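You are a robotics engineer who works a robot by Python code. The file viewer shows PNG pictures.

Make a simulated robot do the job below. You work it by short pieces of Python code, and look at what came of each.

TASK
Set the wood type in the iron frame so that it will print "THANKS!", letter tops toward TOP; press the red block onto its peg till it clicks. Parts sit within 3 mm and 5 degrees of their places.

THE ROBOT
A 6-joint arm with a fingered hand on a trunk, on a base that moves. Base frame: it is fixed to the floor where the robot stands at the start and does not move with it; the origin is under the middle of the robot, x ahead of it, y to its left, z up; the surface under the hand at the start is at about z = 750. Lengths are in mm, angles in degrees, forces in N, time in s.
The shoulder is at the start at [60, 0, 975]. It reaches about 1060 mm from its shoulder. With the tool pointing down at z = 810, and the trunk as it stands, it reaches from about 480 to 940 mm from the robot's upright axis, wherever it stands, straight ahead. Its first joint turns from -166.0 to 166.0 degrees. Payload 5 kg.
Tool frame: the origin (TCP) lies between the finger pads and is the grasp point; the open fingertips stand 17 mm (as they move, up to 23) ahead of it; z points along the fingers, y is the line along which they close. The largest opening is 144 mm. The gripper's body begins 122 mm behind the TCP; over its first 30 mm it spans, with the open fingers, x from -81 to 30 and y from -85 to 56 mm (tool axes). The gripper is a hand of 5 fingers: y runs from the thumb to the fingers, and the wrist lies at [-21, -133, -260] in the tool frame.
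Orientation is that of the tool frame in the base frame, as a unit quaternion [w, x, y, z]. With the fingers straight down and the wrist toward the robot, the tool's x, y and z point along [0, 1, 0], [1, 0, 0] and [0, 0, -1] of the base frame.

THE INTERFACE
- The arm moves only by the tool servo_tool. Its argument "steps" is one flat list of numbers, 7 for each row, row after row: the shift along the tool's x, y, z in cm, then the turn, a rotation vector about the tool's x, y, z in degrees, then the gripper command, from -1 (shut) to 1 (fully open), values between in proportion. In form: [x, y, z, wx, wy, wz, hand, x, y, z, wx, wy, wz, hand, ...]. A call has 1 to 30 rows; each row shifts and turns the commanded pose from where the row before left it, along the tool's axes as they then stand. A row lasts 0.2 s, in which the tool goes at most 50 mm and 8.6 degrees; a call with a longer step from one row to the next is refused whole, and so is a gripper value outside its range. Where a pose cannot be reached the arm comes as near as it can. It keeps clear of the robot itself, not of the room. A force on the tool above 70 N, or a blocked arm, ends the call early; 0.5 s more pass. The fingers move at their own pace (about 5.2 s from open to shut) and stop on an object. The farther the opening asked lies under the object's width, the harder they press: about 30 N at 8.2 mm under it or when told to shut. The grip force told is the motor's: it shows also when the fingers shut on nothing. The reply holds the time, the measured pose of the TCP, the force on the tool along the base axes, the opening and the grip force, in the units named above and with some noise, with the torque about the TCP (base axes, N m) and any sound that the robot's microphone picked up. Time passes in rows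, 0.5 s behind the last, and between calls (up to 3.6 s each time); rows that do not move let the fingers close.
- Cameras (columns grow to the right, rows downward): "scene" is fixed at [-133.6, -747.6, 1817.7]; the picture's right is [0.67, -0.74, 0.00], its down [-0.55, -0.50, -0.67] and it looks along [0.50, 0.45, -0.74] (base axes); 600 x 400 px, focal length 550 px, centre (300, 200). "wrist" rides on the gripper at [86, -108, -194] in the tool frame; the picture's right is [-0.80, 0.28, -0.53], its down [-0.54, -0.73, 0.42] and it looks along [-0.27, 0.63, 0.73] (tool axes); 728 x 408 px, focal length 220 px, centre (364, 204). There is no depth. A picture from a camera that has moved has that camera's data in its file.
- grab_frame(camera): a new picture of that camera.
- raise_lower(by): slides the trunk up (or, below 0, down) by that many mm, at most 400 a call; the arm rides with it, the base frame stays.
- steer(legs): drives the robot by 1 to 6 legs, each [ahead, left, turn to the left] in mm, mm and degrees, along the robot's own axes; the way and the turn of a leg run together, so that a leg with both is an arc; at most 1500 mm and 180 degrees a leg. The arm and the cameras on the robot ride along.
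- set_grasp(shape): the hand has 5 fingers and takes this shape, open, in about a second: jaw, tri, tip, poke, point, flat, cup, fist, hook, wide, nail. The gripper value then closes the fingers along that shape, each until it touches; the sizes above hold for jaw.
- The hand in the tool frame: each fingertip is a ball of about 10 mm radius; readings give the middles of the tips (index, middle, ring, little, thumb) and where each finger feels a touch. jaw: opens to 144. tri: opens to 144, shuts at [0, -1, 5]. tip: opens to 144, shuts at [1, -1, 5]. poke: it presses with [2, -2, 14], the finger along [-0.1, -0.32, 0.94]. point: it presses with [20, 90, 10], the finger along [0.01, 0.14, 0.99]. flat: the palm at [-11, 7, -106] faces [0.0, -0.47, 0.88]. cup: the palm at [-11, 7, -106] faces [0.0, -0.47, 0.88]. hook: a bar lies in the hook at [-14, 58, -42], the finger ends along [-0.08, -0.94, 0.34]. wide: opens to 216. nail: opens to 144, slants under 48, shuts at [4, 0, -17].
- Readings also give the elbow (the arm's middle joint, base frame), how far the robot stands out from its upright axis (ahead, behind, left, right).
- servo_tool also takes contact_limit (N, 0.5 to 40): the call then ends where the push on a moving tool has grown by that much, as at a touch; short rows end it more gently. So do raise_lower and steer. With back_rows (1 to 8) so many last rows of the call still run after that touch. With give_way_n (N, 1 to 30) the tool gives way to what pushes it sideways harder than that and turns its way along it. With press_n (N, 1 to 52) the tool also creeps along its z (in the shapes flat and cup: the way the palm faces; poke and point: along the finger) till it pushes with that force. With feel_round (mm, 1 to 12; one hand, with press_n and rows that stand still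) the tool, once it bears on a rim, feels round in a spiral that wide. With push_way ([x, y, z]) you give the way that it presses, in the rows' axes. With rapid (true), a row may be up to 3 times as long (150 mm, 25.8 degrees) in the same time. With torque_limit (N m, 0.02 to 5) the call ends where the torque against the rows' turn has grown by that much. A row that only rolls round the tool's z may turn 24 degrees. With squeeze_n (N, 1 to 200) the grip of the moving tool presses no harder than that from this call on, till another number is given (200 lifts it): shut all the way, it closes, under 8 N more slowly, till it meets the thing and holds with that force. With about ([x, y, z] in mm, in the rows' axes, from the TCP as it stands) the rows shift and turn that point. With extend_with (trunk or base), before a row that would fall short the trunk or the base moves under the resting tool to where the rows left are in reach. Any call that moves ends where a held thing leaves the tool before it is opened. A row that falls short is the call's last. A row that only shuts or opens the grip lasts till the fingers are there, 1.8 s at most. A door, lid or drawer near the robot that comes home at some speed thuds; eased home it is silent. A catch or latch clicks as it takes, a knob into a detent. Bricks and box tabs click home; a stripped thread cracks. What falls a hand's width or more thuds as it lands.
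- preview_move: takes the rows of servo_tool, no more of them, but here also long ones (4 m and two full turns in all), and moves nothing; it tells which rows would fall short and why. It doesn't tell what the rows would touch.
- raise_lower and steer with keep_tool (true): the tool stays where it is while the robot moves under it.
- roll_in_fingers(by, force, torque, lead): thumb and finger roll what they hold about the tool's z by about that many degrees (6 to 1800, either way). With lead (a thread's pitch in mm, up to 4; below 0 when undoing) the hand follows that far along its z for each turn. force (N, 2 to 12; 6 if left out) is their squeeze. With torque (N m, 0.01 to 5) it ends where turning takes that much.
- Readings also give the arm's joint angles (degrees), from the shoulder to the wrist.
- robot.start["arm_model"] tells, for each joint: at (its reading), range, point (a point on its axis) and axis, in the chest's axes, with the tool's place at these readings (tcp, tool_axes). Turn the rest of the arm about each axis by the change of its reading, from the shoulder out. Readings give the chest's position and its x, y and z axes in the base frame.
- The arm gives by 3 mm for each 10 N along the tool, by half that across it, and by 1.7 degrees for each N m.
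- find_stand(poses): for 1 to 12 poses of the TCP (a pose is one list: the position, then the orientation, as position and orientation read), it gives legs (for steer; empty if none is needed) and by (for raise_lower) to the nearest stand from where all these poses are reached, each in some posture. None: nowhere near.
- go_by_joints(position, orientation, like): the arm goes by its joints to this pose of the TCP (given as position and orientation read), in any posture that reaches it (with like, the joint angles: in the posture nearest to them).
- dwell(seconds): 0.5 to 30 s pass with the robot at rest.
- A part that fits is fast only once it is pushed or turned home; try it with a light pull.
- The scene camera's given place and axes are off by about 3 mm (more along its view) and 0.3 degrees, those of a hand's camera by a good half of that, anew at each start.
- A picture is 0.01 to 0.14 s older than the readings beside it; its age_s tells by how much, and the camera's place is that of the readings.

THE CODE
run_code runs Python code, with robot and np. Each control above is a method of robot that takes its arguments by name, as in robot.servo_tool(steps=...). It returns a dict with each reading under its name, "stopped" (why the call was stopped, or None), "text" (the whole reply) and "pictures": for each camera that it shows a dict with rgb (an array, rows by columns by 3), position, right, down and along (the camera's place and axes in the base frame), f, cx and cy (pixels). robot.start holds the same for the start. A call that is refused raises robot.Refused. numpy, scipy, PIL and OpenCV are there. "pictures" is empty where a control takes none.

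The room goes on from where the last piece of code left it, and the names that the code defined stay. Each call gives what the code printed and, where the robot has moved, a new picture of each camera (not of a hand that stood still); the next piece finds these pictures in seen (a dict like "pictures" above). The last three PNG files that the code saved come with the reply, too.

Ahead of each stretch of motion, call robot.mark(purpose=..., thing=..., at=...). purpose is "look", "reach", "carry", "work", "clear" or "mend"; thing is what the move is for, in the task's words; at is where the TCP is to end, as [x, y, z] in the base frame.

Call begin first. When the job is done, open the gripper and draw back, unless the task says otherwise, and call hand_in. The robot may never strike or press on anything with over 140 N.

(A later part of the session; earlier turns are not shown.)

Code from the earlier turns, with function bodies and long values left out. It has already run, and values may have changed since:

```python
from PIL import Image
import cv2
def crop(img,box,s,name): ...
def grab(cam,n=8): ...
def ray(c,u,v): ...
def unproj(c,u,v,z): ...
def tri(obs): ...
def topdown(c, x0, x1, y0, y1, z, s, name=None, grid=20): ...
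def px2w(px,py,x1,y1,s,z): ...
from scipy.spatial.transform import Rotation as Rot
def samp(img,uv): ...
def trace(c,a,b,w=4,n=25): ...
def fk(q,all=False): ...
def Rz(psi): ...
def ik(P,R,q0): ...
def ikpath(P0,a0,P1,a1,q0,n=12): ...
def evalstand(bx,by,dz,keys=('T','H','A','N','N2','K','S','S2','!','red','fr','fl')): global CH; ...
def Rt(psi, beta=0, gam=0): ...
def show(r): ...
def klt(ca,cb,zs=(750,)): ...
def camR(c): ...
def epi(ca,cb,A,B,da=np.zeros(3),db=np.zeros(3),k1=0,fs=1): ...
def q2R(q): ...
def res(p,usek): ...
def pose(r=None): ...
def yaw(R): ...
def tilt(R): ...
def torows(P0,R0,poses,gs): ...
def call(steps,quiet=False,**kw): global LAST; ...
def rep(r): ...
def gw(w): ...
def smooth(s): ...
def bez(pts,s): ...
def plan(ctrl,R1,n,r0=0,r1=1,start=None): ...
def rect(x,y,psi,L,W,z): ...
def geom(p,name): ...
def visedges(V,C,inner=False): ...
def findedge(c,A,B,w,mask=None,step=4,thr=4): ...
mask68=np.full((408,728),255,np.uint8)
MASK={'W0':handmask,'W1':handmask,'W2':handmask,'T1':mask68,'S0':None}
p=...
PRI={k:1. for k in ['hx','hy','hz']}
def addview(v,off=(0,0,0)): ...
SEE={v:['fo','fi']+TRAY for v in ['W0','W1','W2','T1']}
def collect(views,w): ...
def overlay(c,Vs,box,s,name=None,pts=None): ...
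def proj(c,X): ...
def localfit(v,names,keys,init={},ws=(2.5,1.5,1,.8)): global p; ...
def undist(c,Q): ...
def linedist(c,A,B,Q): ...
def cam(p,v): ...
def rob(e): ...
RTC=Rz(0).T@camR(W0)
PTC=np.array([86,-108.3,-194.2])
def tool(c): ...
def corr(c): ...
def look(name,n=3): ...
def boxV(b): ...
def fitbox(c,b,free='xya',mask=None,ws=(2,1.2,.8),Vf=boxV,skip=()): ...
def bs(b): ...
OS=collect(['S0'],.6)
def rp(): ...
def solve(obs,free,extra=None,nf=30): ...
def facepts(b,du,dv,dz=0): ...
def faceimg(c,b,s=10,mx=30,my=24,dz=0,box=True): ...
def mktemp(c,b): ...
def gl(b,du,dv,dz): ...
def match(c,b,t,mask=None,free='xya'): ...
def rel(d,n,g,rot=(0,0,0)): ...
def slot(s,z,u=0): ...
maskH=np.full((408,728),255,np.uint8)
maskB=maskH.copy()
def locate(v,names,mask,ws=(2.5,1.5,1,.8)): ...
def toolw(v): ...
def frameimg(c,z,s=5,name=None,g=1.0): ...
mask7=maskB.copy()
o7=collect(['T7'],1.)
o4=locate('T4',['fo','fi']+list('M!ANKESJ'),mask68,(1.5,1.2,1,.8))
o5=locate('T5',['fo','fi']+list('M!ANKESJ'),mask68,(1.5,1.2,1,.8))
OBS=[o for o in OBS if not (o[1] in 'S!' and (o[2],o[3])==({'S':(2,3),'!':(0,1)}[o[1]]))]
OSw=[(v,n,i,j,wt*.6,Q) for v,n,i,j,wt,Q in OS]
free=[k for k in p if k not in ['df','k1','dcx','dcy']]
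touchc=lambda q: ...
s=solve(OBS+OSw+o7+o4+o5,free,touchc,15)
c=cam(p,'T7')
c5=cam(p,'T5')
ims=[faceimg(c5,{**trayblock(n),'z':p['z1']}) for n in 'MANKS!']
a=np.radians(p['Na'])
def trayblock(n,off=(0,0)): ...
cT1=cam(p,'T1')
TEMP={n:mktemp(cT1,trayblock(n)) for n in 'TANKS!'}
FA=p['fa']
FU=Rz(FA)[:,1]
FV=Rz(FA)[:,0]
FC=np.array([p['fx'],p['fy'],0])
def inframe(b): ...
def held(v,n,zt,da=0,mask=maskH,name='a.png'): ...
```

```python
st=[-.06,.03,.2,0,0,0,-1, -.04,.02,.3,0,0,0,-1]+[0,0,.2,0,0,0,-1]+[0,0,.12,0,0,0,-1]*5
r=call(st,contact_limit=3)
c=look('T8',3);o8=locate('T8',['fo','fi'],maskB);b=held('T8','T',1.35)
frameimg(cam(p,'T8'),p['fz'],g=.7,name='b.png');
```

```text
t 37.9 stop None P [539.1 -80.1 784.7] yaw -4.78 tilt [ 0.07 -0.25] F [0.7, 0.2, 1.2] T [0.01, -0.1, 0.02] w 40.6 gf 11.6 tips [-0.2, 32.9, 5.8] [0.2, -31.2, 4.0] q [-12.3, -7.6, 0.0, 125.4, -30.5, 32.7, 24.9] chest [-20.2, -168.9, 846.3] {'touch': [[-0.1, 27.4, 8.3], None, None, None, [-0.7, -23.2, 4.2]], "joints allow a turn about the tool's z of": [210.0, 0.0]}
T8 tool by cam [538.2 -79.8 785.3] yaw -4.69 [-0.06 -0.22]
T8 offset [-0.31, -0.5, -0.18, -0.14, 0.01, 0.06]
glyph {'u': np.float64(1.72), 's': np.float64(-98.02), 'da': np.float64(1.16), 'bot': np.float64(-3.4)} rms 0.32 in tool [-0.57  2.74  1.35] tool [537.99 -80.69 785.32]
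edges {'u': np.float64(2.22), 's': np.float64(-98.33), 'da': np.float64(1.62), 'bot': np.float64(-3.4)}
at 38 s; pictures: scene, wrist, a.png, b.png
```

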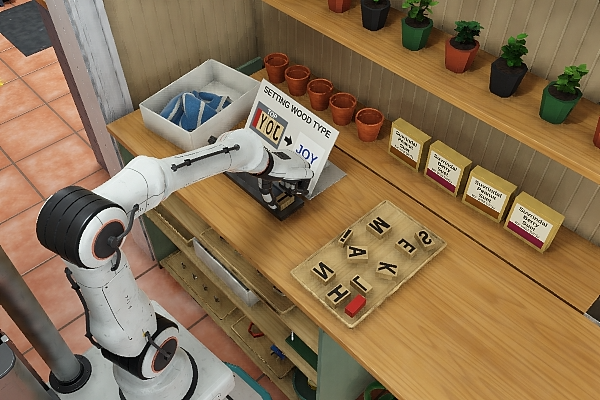

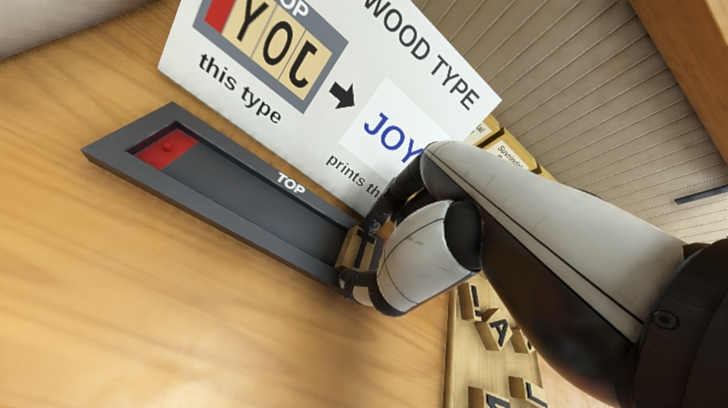

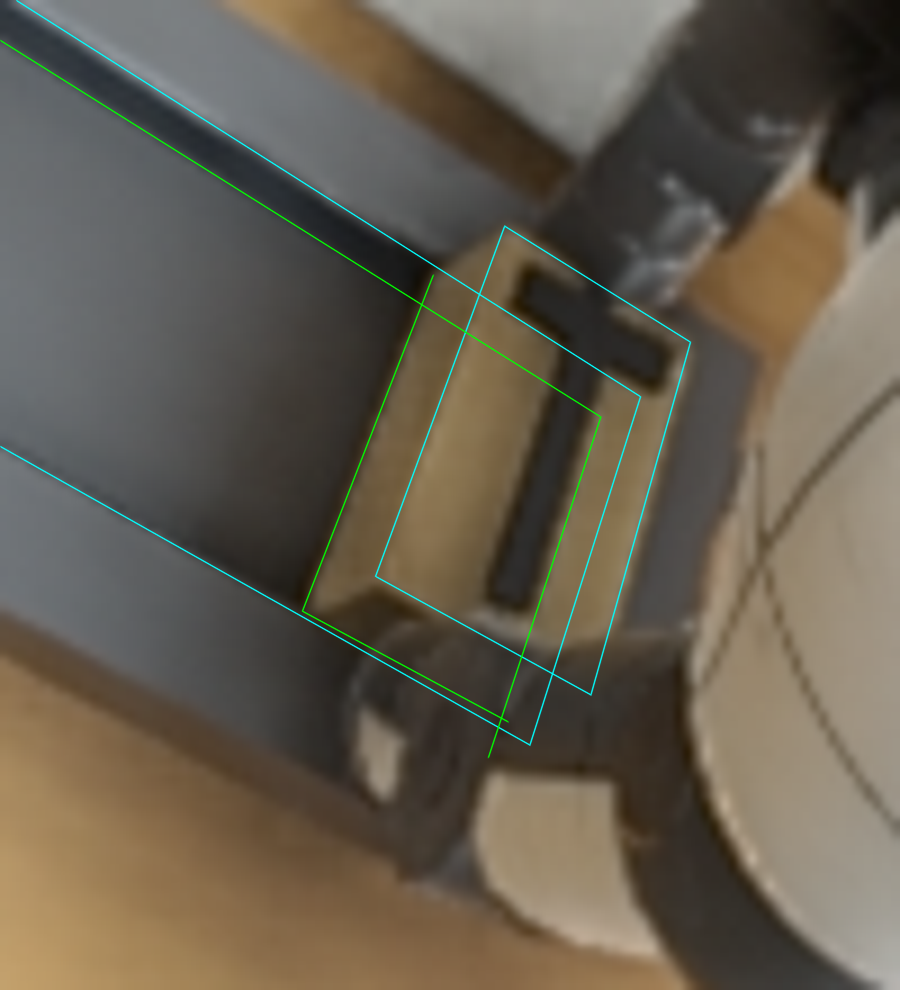

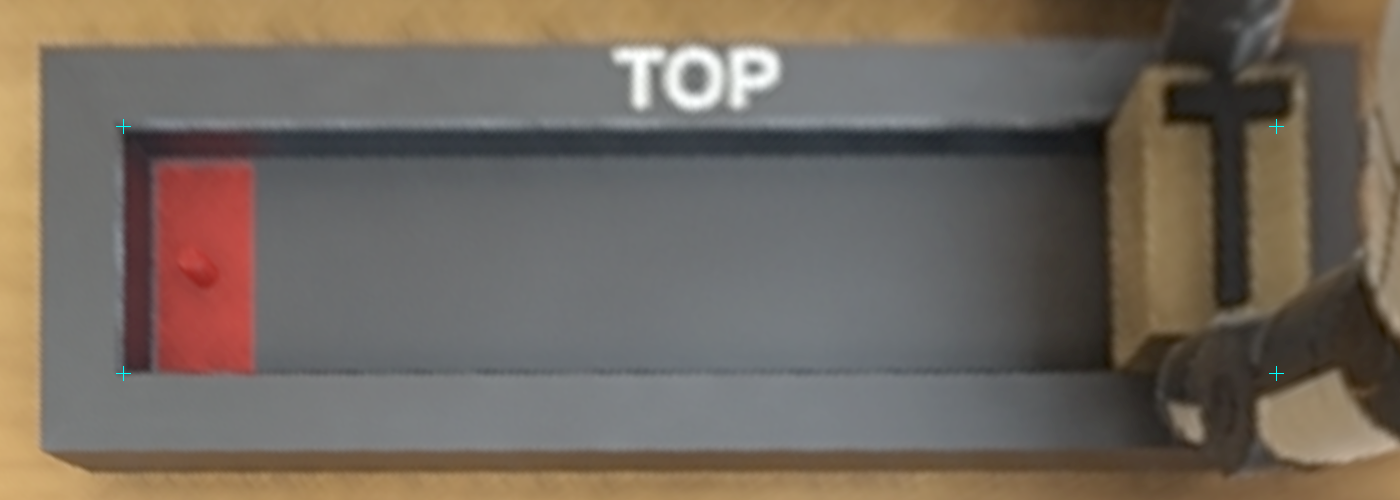

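```python
r=call([-.1,-.03,-.03,0,0,0,-1]+[-.1,-.01,0,0,0,0,-1]*2,contact_limit=3)
mask7=maskB.copy();cv2.fillPoly(mask7,[np.array([(380,240),(386,240),(378,262),(375,262)],np.int32)],255)
c=look('T9',4);o9=locate('T9',['fo','fi'],maskB);b=held('T9','T',1.35)
im=(255*(c['fl']/255)**.6).astype(np.uint8);crop(im,(320,210,395,295),12,'b.png')
```

```text
t 38.8 stop None P [538.7 -82.6 783.9] yaw -5.11 tilt [ 0.07 -0.25] F [2.3, 0.9, -0.1] T [-0.01, -0.05, -0.02] w 40.8 gf 11.5 tips [-0.2, 32.9, 5.8] [0.2, -31.2, 4.0] q [-12.0, -7.9, 0.0, 125.7, -30.8, 32.6, 25.5] chest [-20.2, -168.9, 846.3] {'touch': [[-0.2, 25.7, 6.7], None, None, None, [-0.1, -21.2, 4.5]], "joints allow a turn about the tool's z of": [210.0, 0.0]}
T9 tool by cam [538.5 -81.2 783.9] yaw -5.02 [ 0.23 -0.15]
T9 offset [-0.85, -0.69, 0.35, -0.14, 0.01, 0.02]
glyph {'u': np.float64(1.42), 's': np.float64(-99.74), 'da': np.float64(0.19), 'bot': np.float64(-4.19)} rms 0.30 in tool [-0.56  2.63  1.36] tool [537.67 -82.38 784.52]
edges {'u': np.float64(1.84), 's': np.float64(-100.04), 'da': np.float64(0.83), 'bot': np.float64(-4.19)}
at 39 s; pictures: scene, wrist, a.png, b.png
```

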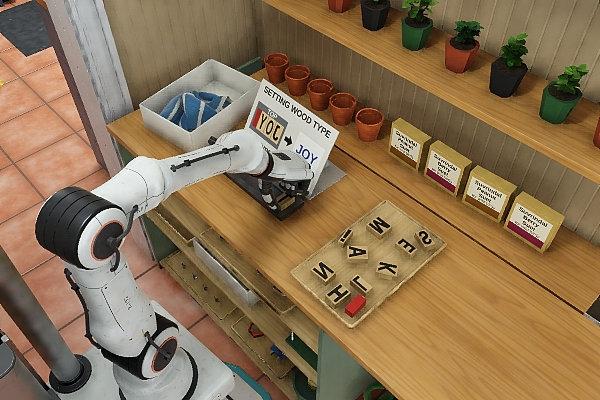

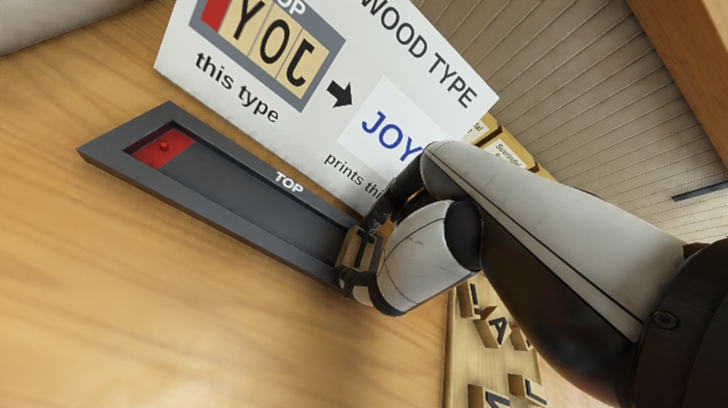

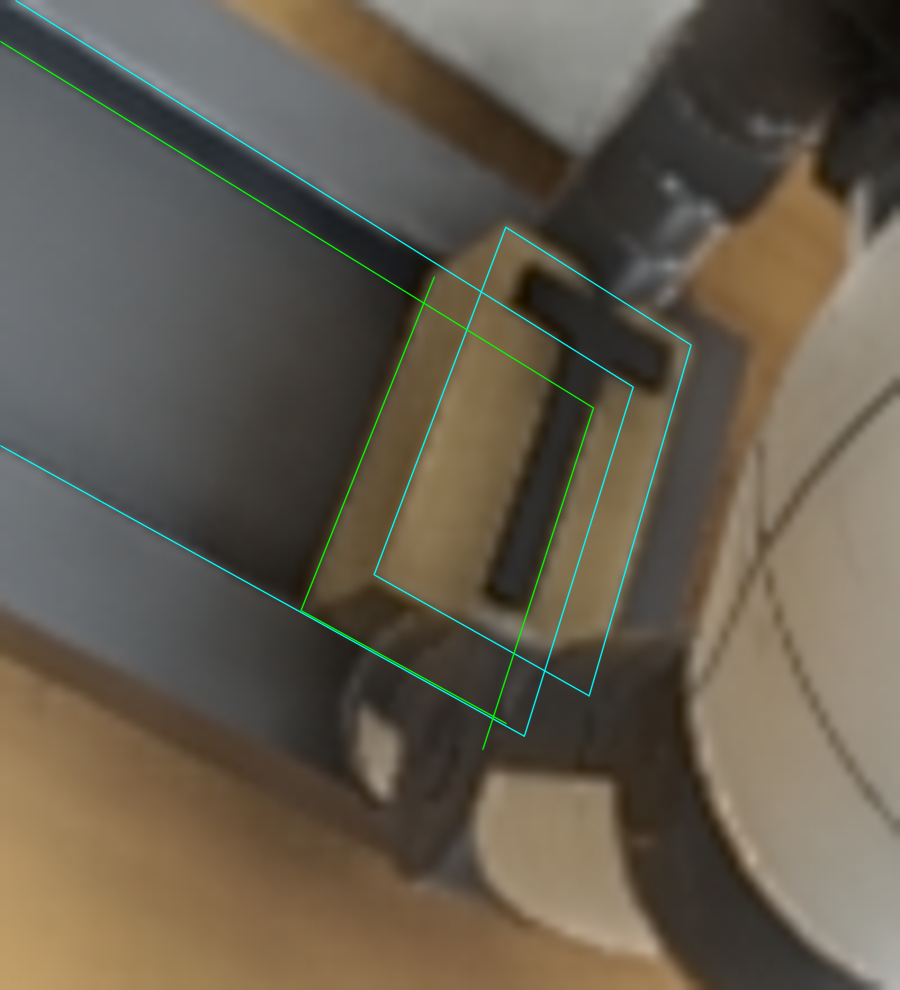

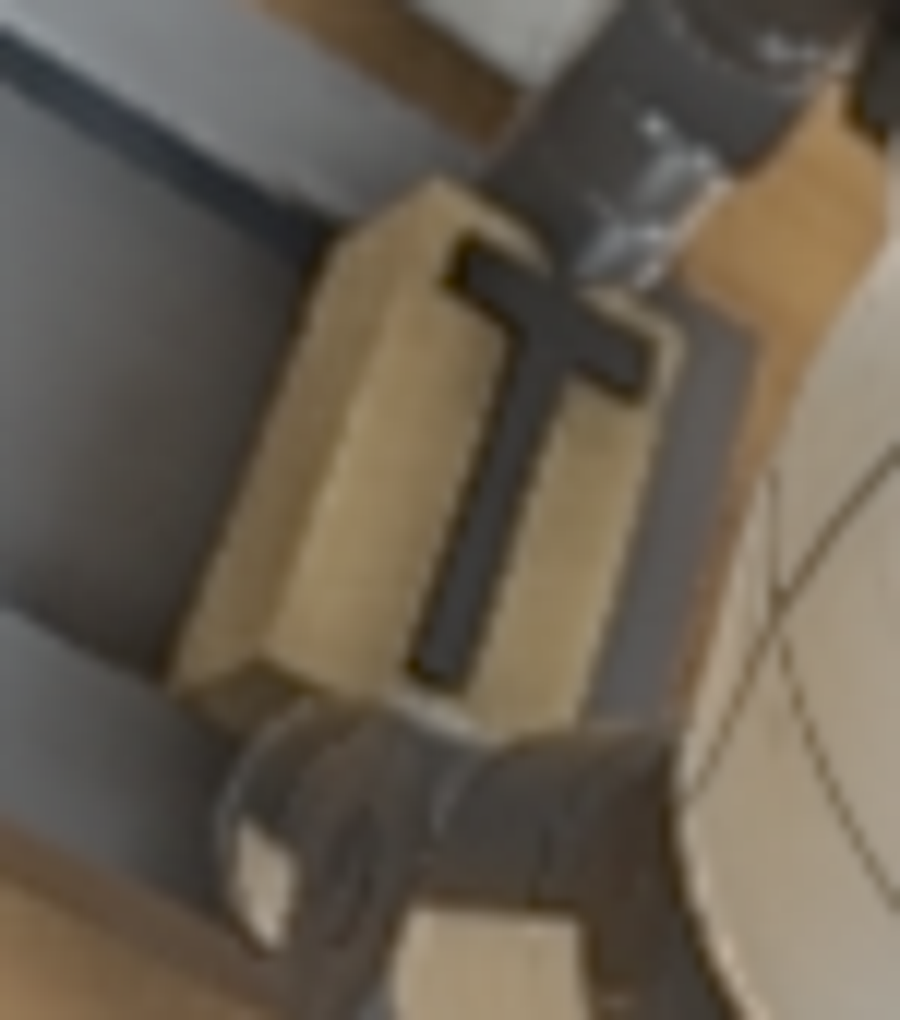

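```python
r=call([0,0,.1,0,0,0,-1]*5,contact_limit=3)
c=look('T10',4);o9=locate('T10',['fo','fi'],maskB);b=held('T10','T',1.35)
im=(255*(c['fl']/255)**.6).astype(np.uint8);crop(im,(320,210,395,295),12,'b.png')
```

```text
t 39.8 stop stopped in row 2: the force on the tool changed by as much as was asked; the commanded pose now lies on the row's line, as far along as the tool got P [538.7 -82.9 784. ] yaw -5.11 tilt [ 0.07 -0.25] F [0.7, 0.4, -0.4] T [0.02, -0.01, -0.03] w 40.8 gf 12.2 tips [-0.2, 32.9, 5.8] [0.2, -31.2, 4.0] q [-12.0, -7.9, 0.0, 125.7, -30.8, 32.7, 25.4] chest [-20.1, -168.9, 846.2] {'touch': [[-1.1, 26.4, 5.8], None, None, None, [-0.5, -21.5, 3.7]], "joints allow a turn about the tool's z of": [210.0, 0.0], 'stopped in row 2': "the force on the tool changed by as much as was asked; the commanded pose now lies on the row's line, as far along as the tool got"}
T10 tool by cam [538.5 -81.6 784.1] yaw -5.05 [ 0.18 -0.17]
T10 offset [-1.04, -1.09, 0.41, -0.17, 0.01, 0.04]
glyph {'u': np.float64(1.43), 's': np.float64(-100.53), 'da': np.float64(0.36), 'bot': np.float64(-3.95)} rms 0.30 in tool [-0.54  2.74  1.36] tool [537.49 -83.17 784.76]
edges {'u': np.float64(2.19), 's': np.float64(-100.84), 'da': np.float64(0.45), 'bot': np.float64(-3.95)}
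at 40 s; pictures: scene, wrist, a.png, b.png
```

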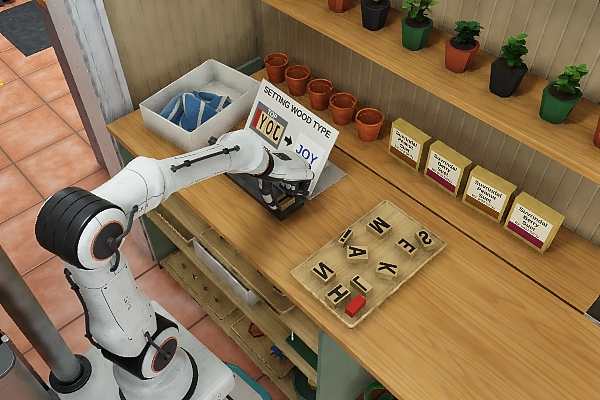

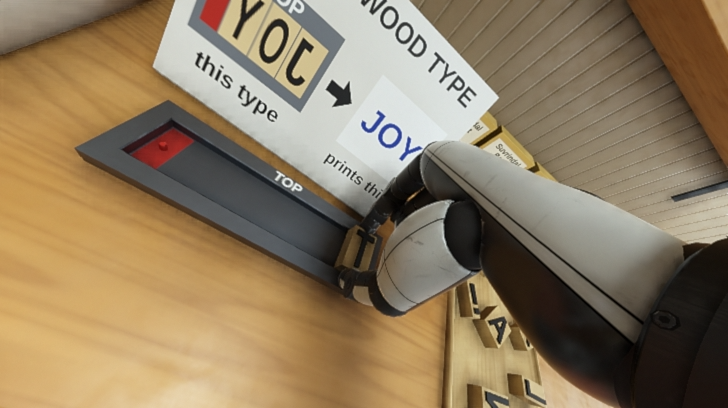

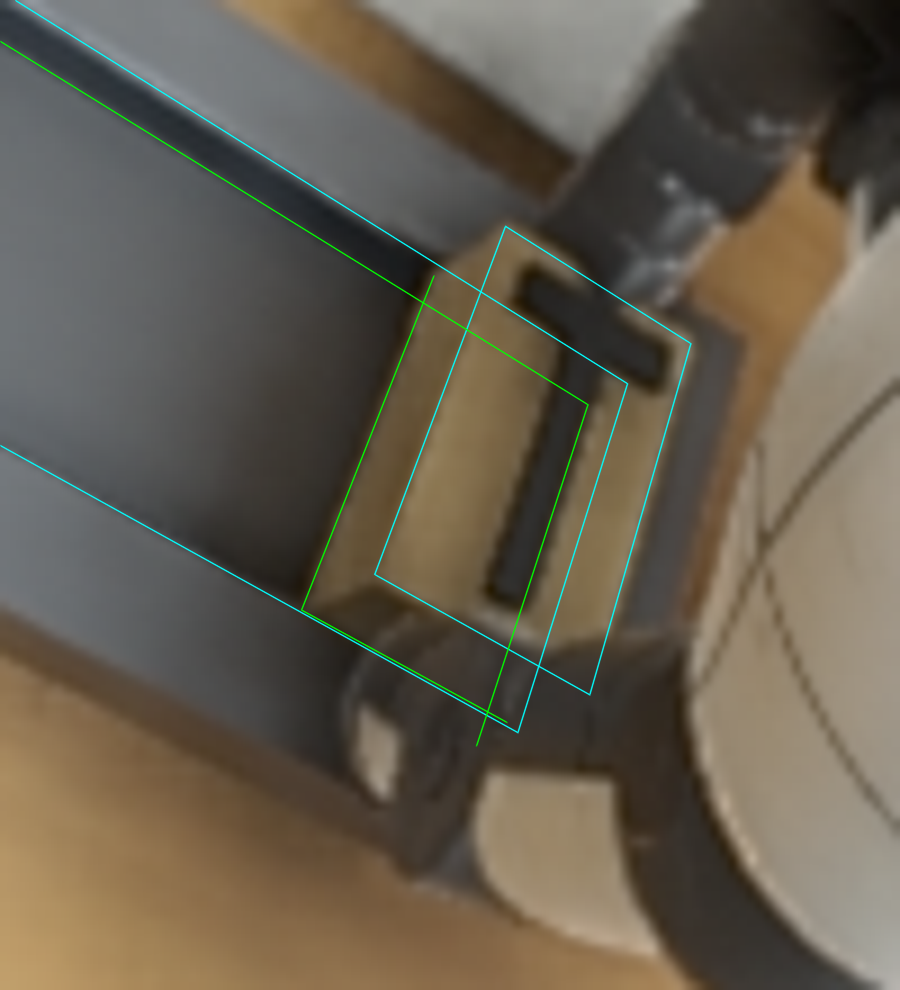

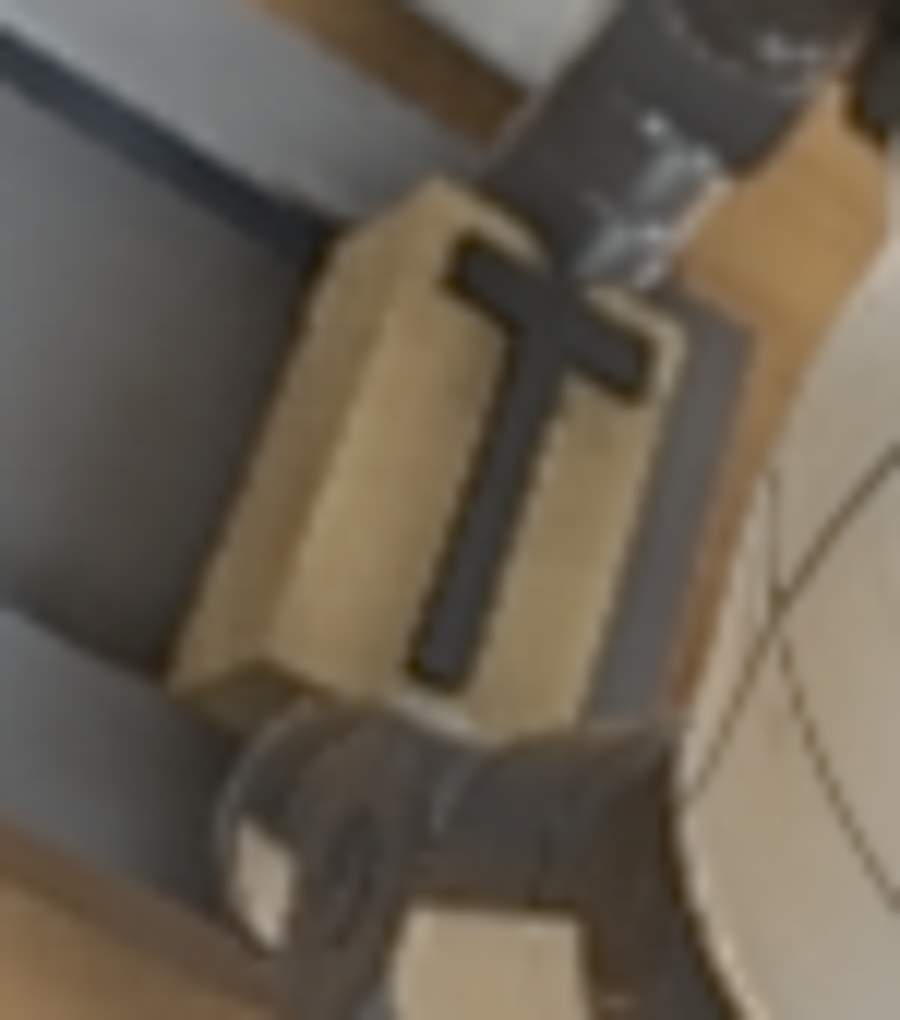

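```python
robot.mark(purpose='clear',thing='wood type T',at=[538.7,-83,786])
r=call([0,0,0,0,0,0,gw(60)],squeeze_n=12)
c=look('T11',4);o9=locate('T11',['fo','fi'],maskB)
def placed(v,n,s,mask=mask68,u=0,z=None):
    c=cam(p,v);X=slot(s,0,u);b=dict(x=X[0],y=X[1],z=z or p['bz']+18.5,a=FA,L=48.4,w=p[n+'w'],h=18.4);b=match(c,b,TEMP[n],mask);print(n,{k:float(x) for k,x in inframe(b).items()},'rms %.2f'%b['rms']);return b
b=placed('T11','T',-100.3)
def gam(c,g=.7): return {**c,'rgb':(255*(c['fl']/255)**g).astype(np.uint8)}
overlay(gam(cam(p,'T11')),[(boxV(b),False),(geom(p,'fi'),True)],(300,200,400,310),9,'a.png');crop(gam(c)['rgb'],(320,210,395,295),12,'b.png')
```

```text
t 41.9 stop None P [537.4 -83.5 785.1] yaw -5.11 tilt [-0.01 -0.32] F [0.6, -0.1, -0.3] T [0.01, 0.0, 0.03] w 58.8 gf 0.0 tips [-0.1, 40.9, 5.7] [-0.1, -40.9, 4.1] q [-12.0, -7.9, 0.0, 125.8, -30.6, 32.7, 25.1] chest [-20.2, -168.9, 846.3] {'mean force': [0.33, -0.08, 0.41], "joints allow a turn about the tool's z of": [210.0, 0.0]}
T11 tool by cam [537.8 -82.1 783.1] yaw -4.98 [ 0.07 -0.21]
T11 offset [-1.15, -0.61, 0.82, -0.14, -0.01, 0.03]
T {'u': 0.73, 's': -100.16, 'da': 0.16, 'bot': -9.69} rms 0.25
at 42 s; pictures: scene, wrist, a.png, b.png
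```

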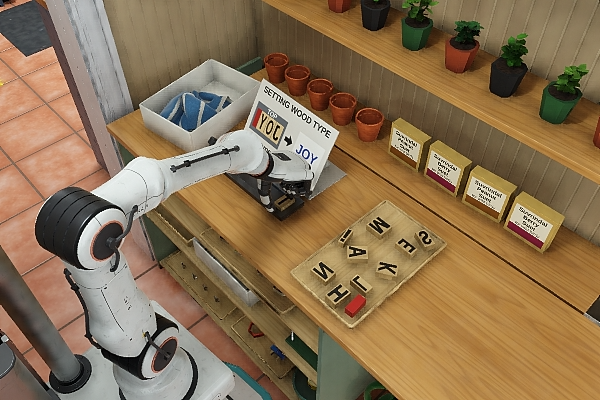

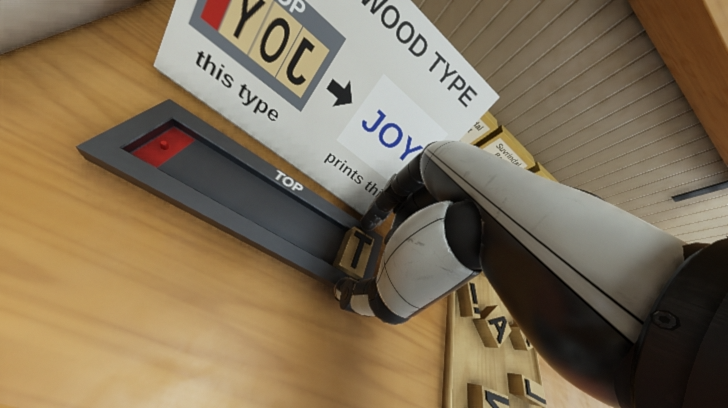

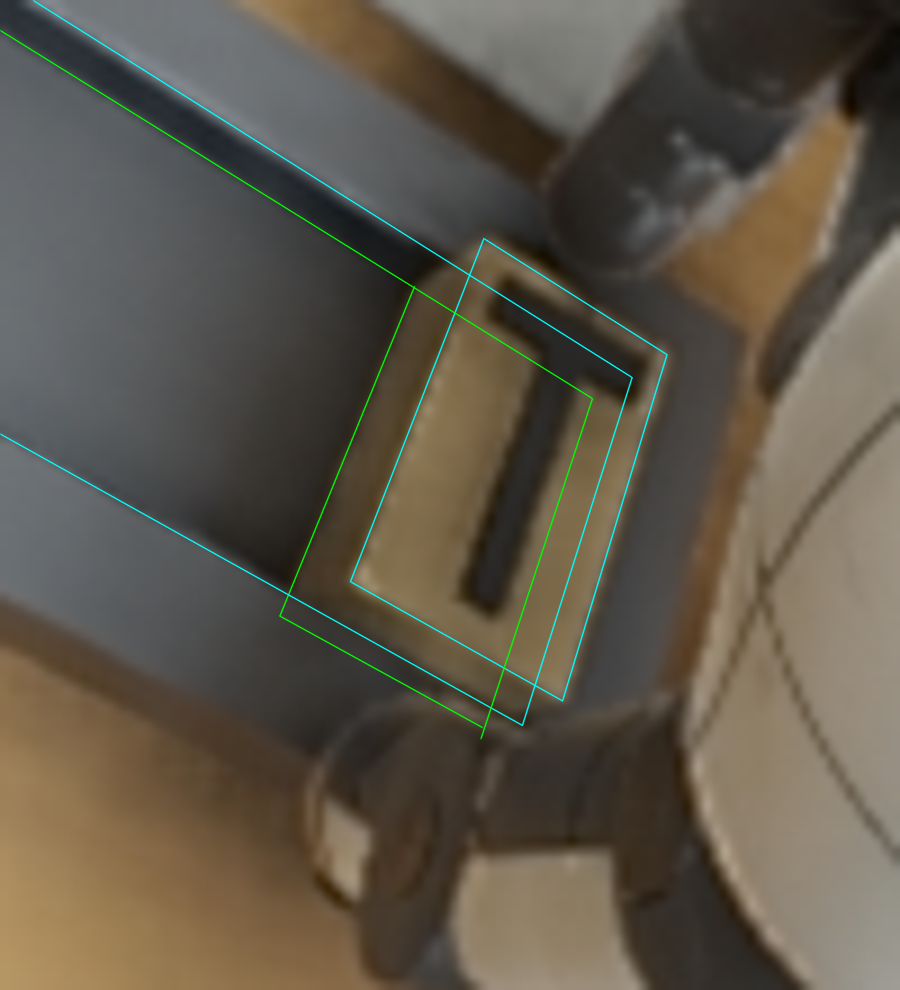

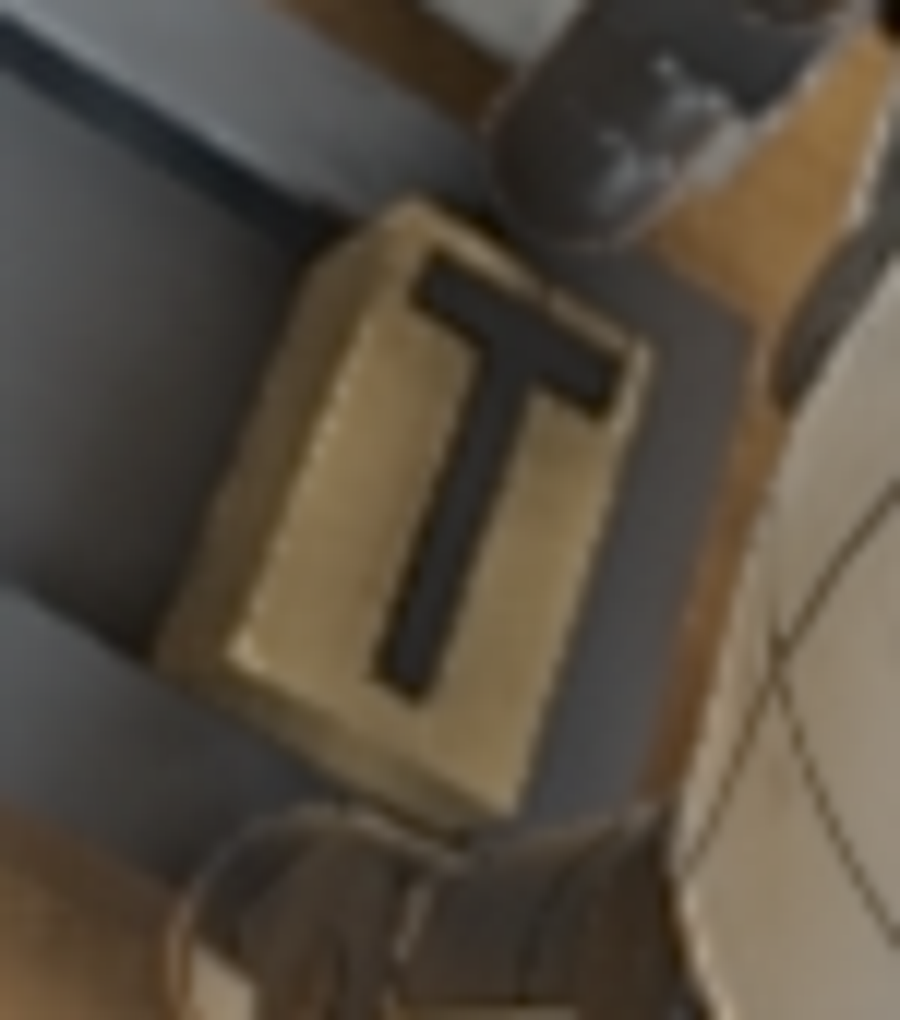

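```python
robot.mark(purpose='reach',thing='wood type H',at=[413,-360,780])
P0,R0=pose();tg=np.array([412.5,-359,800.])
_,_,ps=plan([P0+[0,0,70],tg+[15,30,55],tg],Rz(-6),15,.15,.9)
st=torows(P0,R0,ps,[gw(60)]*15);print(np.array([a for a,b_ in ps]).round(0)[:4]);print(robot.preview_move(steps=st)['text'][:22])
r=call(st)
c=look('H1',4);oH=locate('H1',list('NAKJR!M'),mask68,(2,1.5,1,.8))
topdown(gam(cam(p,'H1'),.9),360,500,-450,-260,p['z1'],7,'a.png',10)
crop(c['rgb'],(260,170,440,380),6,'b.png')
```

```text
[[ 537.  -84.  788.]
 [ 537.  -85.  795.]
 [ 534.  -91.  805.]
 [ 528. -104.  816.]]
every row is in reach

t 45.5 stop None P [ 413.  -358.9  799.3] yaw -5.84 tilt [ 0.16 -0.01] F [0.1, -0.3, -0.2] T [-0.01, -0.01, 0.03] w 58.7 gf 0.0 tips [-0.1, 40.9, 5.7] [-0.1, -40.9, 4.1] q [39.8, -19.4, 0.0, 133.6, 21.3, 44.6, -66.7] chest [-20.5, -169.4, 846.3] {"joints allow a turn about the tool's z of": [10.0, -90.0]}
H1 tool by cam [ 411.5 -359.   799.2] yaw -5.80 [0.05 0.01]
H1 offset [-2.86, -0.56, 0.24, -0.03, 0.01, 0.09]
at 45 s; pictures: scene, wrist, a.png, b.png
```

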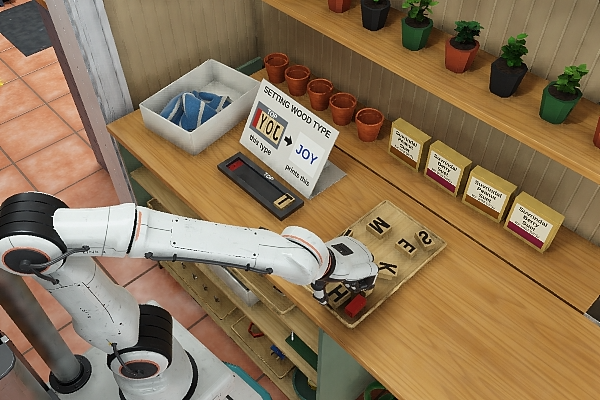

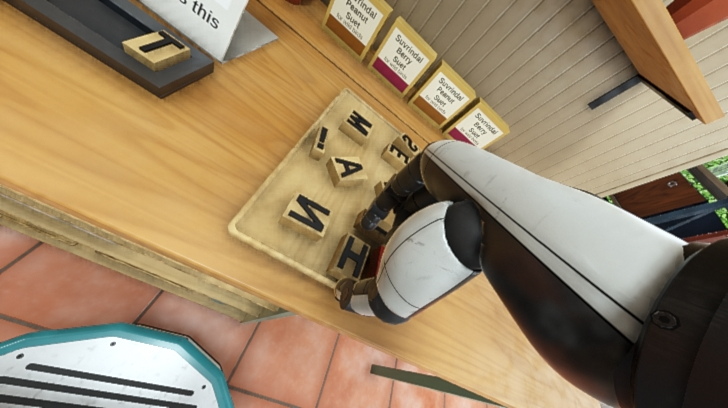

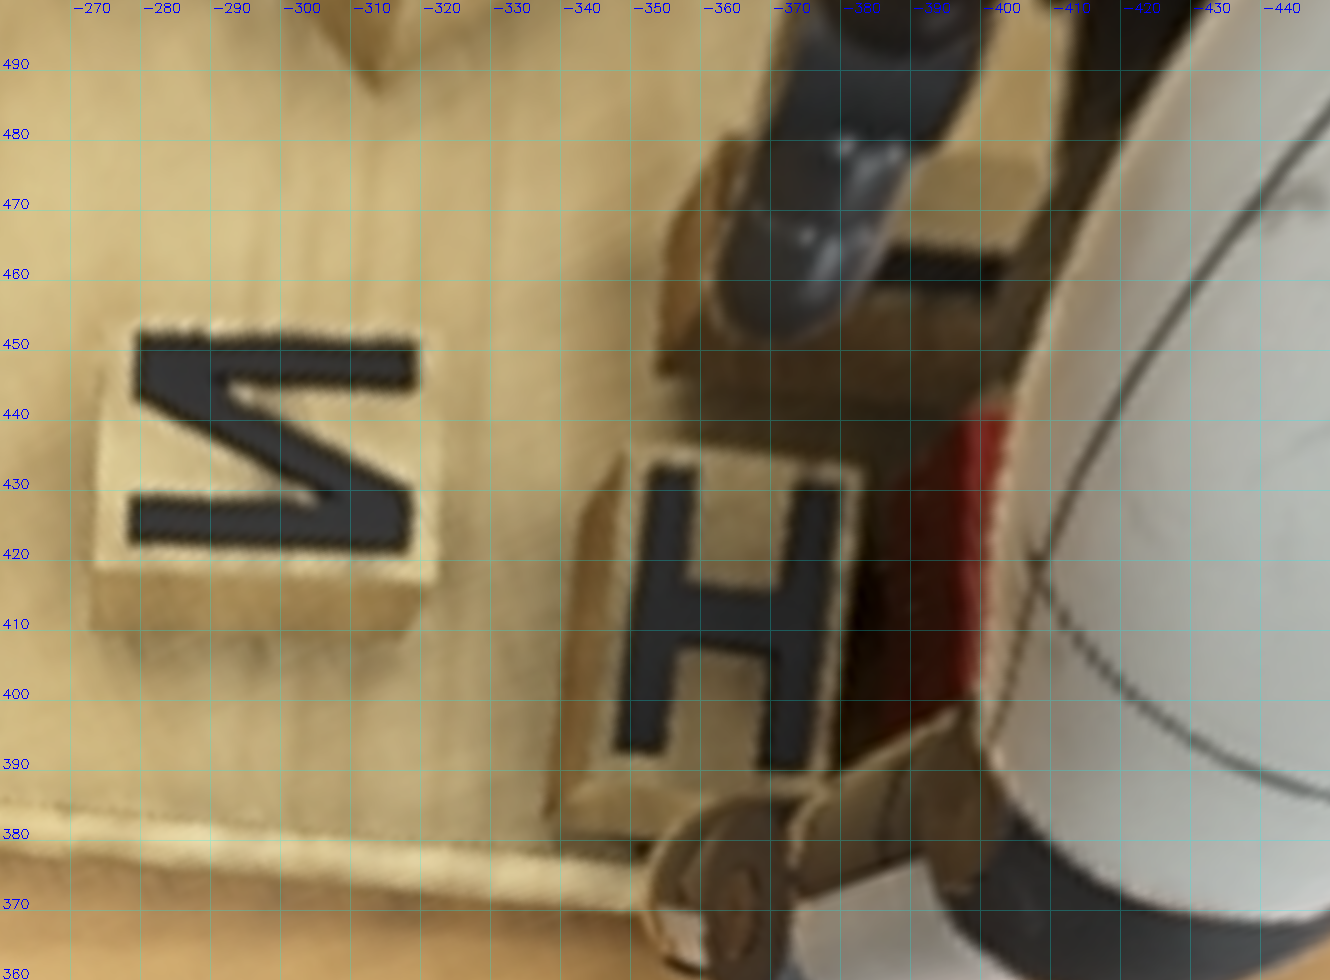

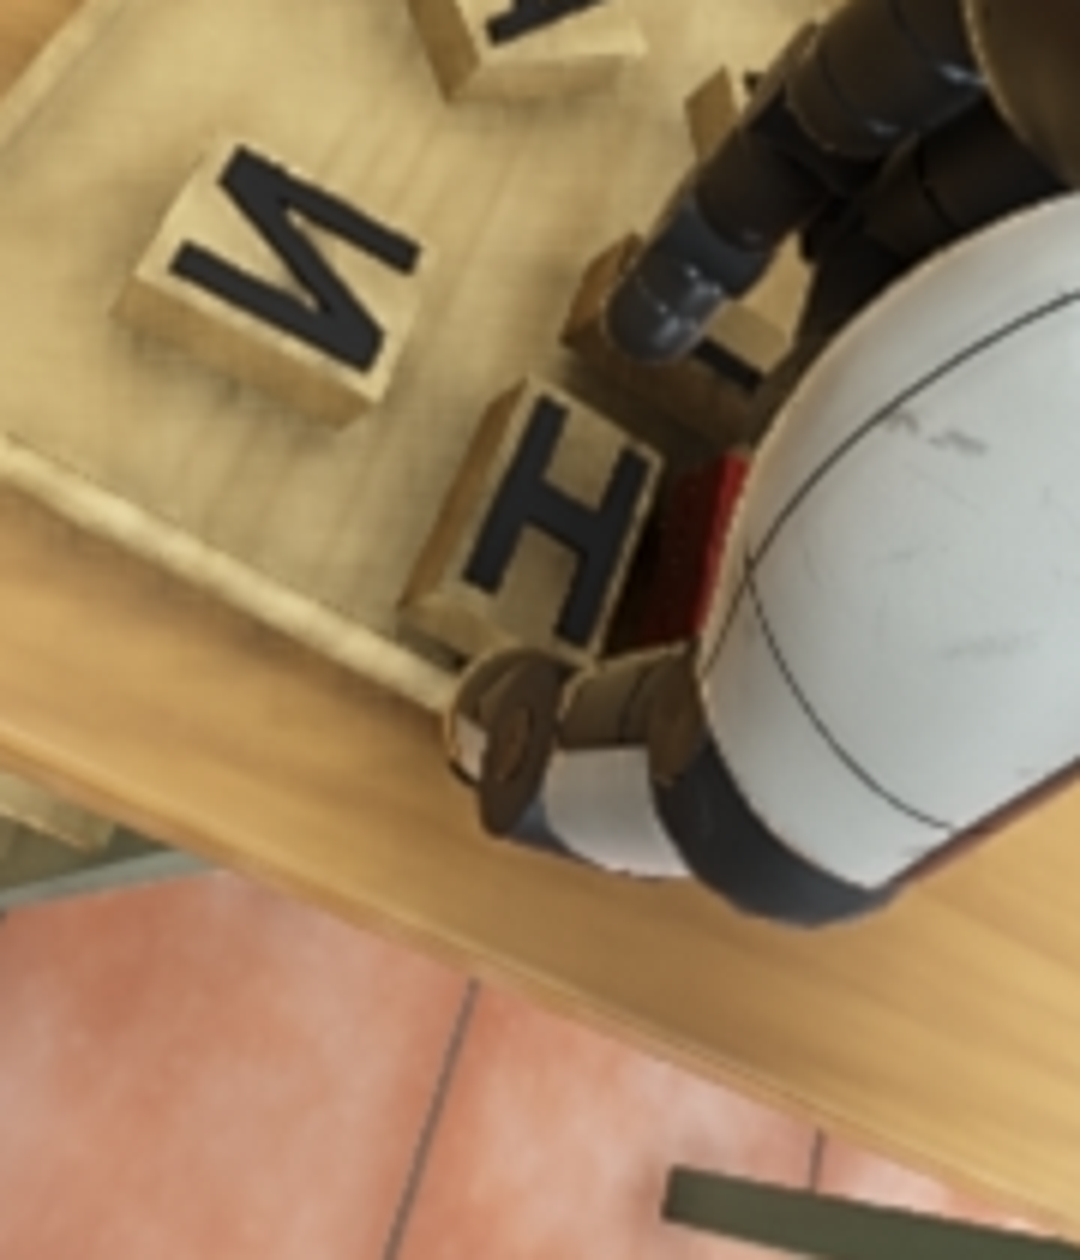

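```python
c=cam(p,'H1');b=fitbox(c,dict(x=411.5,y=-363.3,a=-6.5,w=34,L=48.4,z=p['z1'],h=18.4),'xyaw',mask68,ws=(1,.8,.6));print(bs(b));bH=b
p.update(Hx=b['x'],Hy=b['y'],Ha=b['a'],Hw=b['w']);TEMP['H']=mktemp(c,b)
Image.fromarray(np.hstack([faceimg(gam(c),b),faceimg(c,trayblock('N'))])).save('a.png')
ims=[topdown(cam(p,v),370,450,-320,-230,765,5,None,10) for v in ['H1','W2','T1','T5','W1','S0']]
Image.fromarray(np.vstack([np.hstack(ims[:3]),np.hstack(ims[3:])])).save('b.png')
print(toolw('H1')[0],bs(trayblock('J')))
```

```text
{'x': 411.3, 'y': -363.74, 'a': -6.79, 'w': 34.02, 'L': 48.4, 'z': 776.84, 'h': 18.4}
[ 408.77854413 -359.50290603  799.45279475] {'x': 468.62, 'y': -386.21, 'a': 84.11, 'w': 23.91, 'L': 48.4, 'z': 776.84, 'h': 18.4}
at 45 s; pictures: a.png, b.png
```

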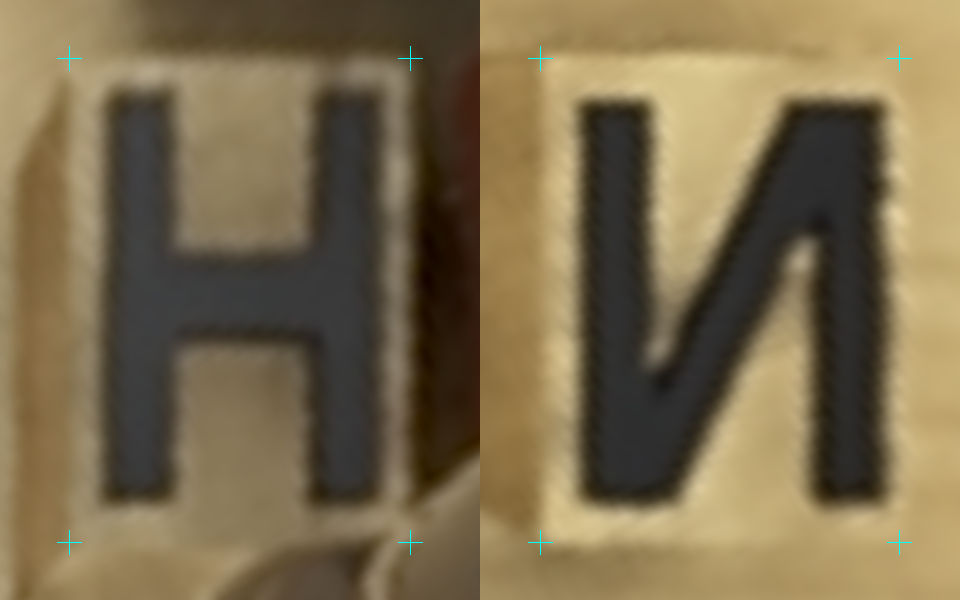

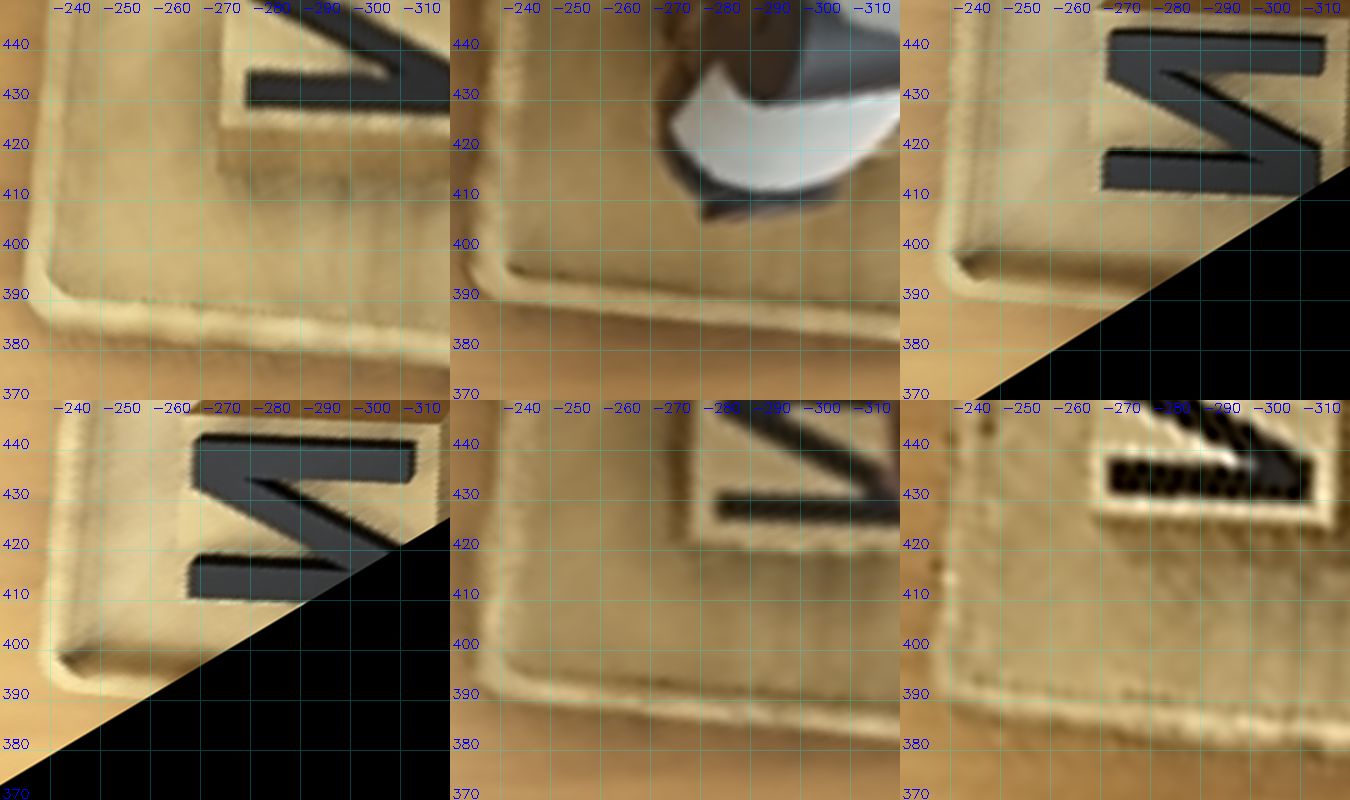

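```python
def to_tool(v,X):
    P,R=toolw(v);return R.T@(np.array(X)-P)
def gpt(b,u=0,v=0,dz=0): return np.array([b['x'],b['y'],b['z']+dz])+Rz(b['a'])@[v,u,0]
d=to_tool('H1',gpt(bH,-2.9,3,2.0));dy=bH['a']-yaw(toolw('H1')[1]);print(d,dy)
st=[d[0]/10,d[1]/10,.3,0,0,-dy,gw(55)]+[0,0,.4,0,0,0,gw(55)]*3+[0,0,(d[2]-15)/30,0,0,0,gw(55)]*3
r=call([float(x) for x in st],contact_limit=3)
c=look('H2',3);oH=locate('H2',list('NA!M'),mask68,(2,1.5,1,.8))
def onTray(v,n,b,mask=maskH):
    b=match(cam(p,v),b,TEMP[n],mask);print(n,bs(b),'in tool',to_tool(v,gpt(b)).round(2),'dyaw %.2f'%(b['a']-yaw(toolw(v)[1])));return b
b=onTray('H2','H',bH)
overlay(gam(cam(p,'H2')),[(boxV(b),False),(geom(p,'J'),False)],(300,190,420,330),7,'a.png');
```

```text
[-0.90187312  0.07643603 20.61169016] -1.0734585091075548
t 47.2 stop None P [ 412.4 -359.5  776.7] yaw -6.97 tilt [ 0.08 -0.09] F [-0.1, 0.1, 0.2] T [0.0, -0.01, 0.02] w 54.5 gf 0.1 tips [-0.5, 38.0, 5.6] [-0.1, -38.5, 4.1] q [39.5, -18.2, 0.0, 135.9, 24.2, 40.5, -67.1] chest [-20.5, -169.4, 846.3] {"joints allow a turn about the tool's z of": [10.0, -90.0]}
H2 tool by cam [ 411.5 -359.8  777.8] yaw -6.75 [0.14 0.07]
H2 offset [-2.98, 0.12, -0.46, 0.01, 0.02, -0.02]
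H {'x': 410.93, 'y': -363.5, 'a': -6.59, 'w': 34.02, 'L': 48.4, 'z': 776.84, 'h': 18.4, 'rms': 0.3} in tool [-3.5   2.95  0.46] dyaw 0.19
at 47 s; pictures: scene, wrist, a.png
```

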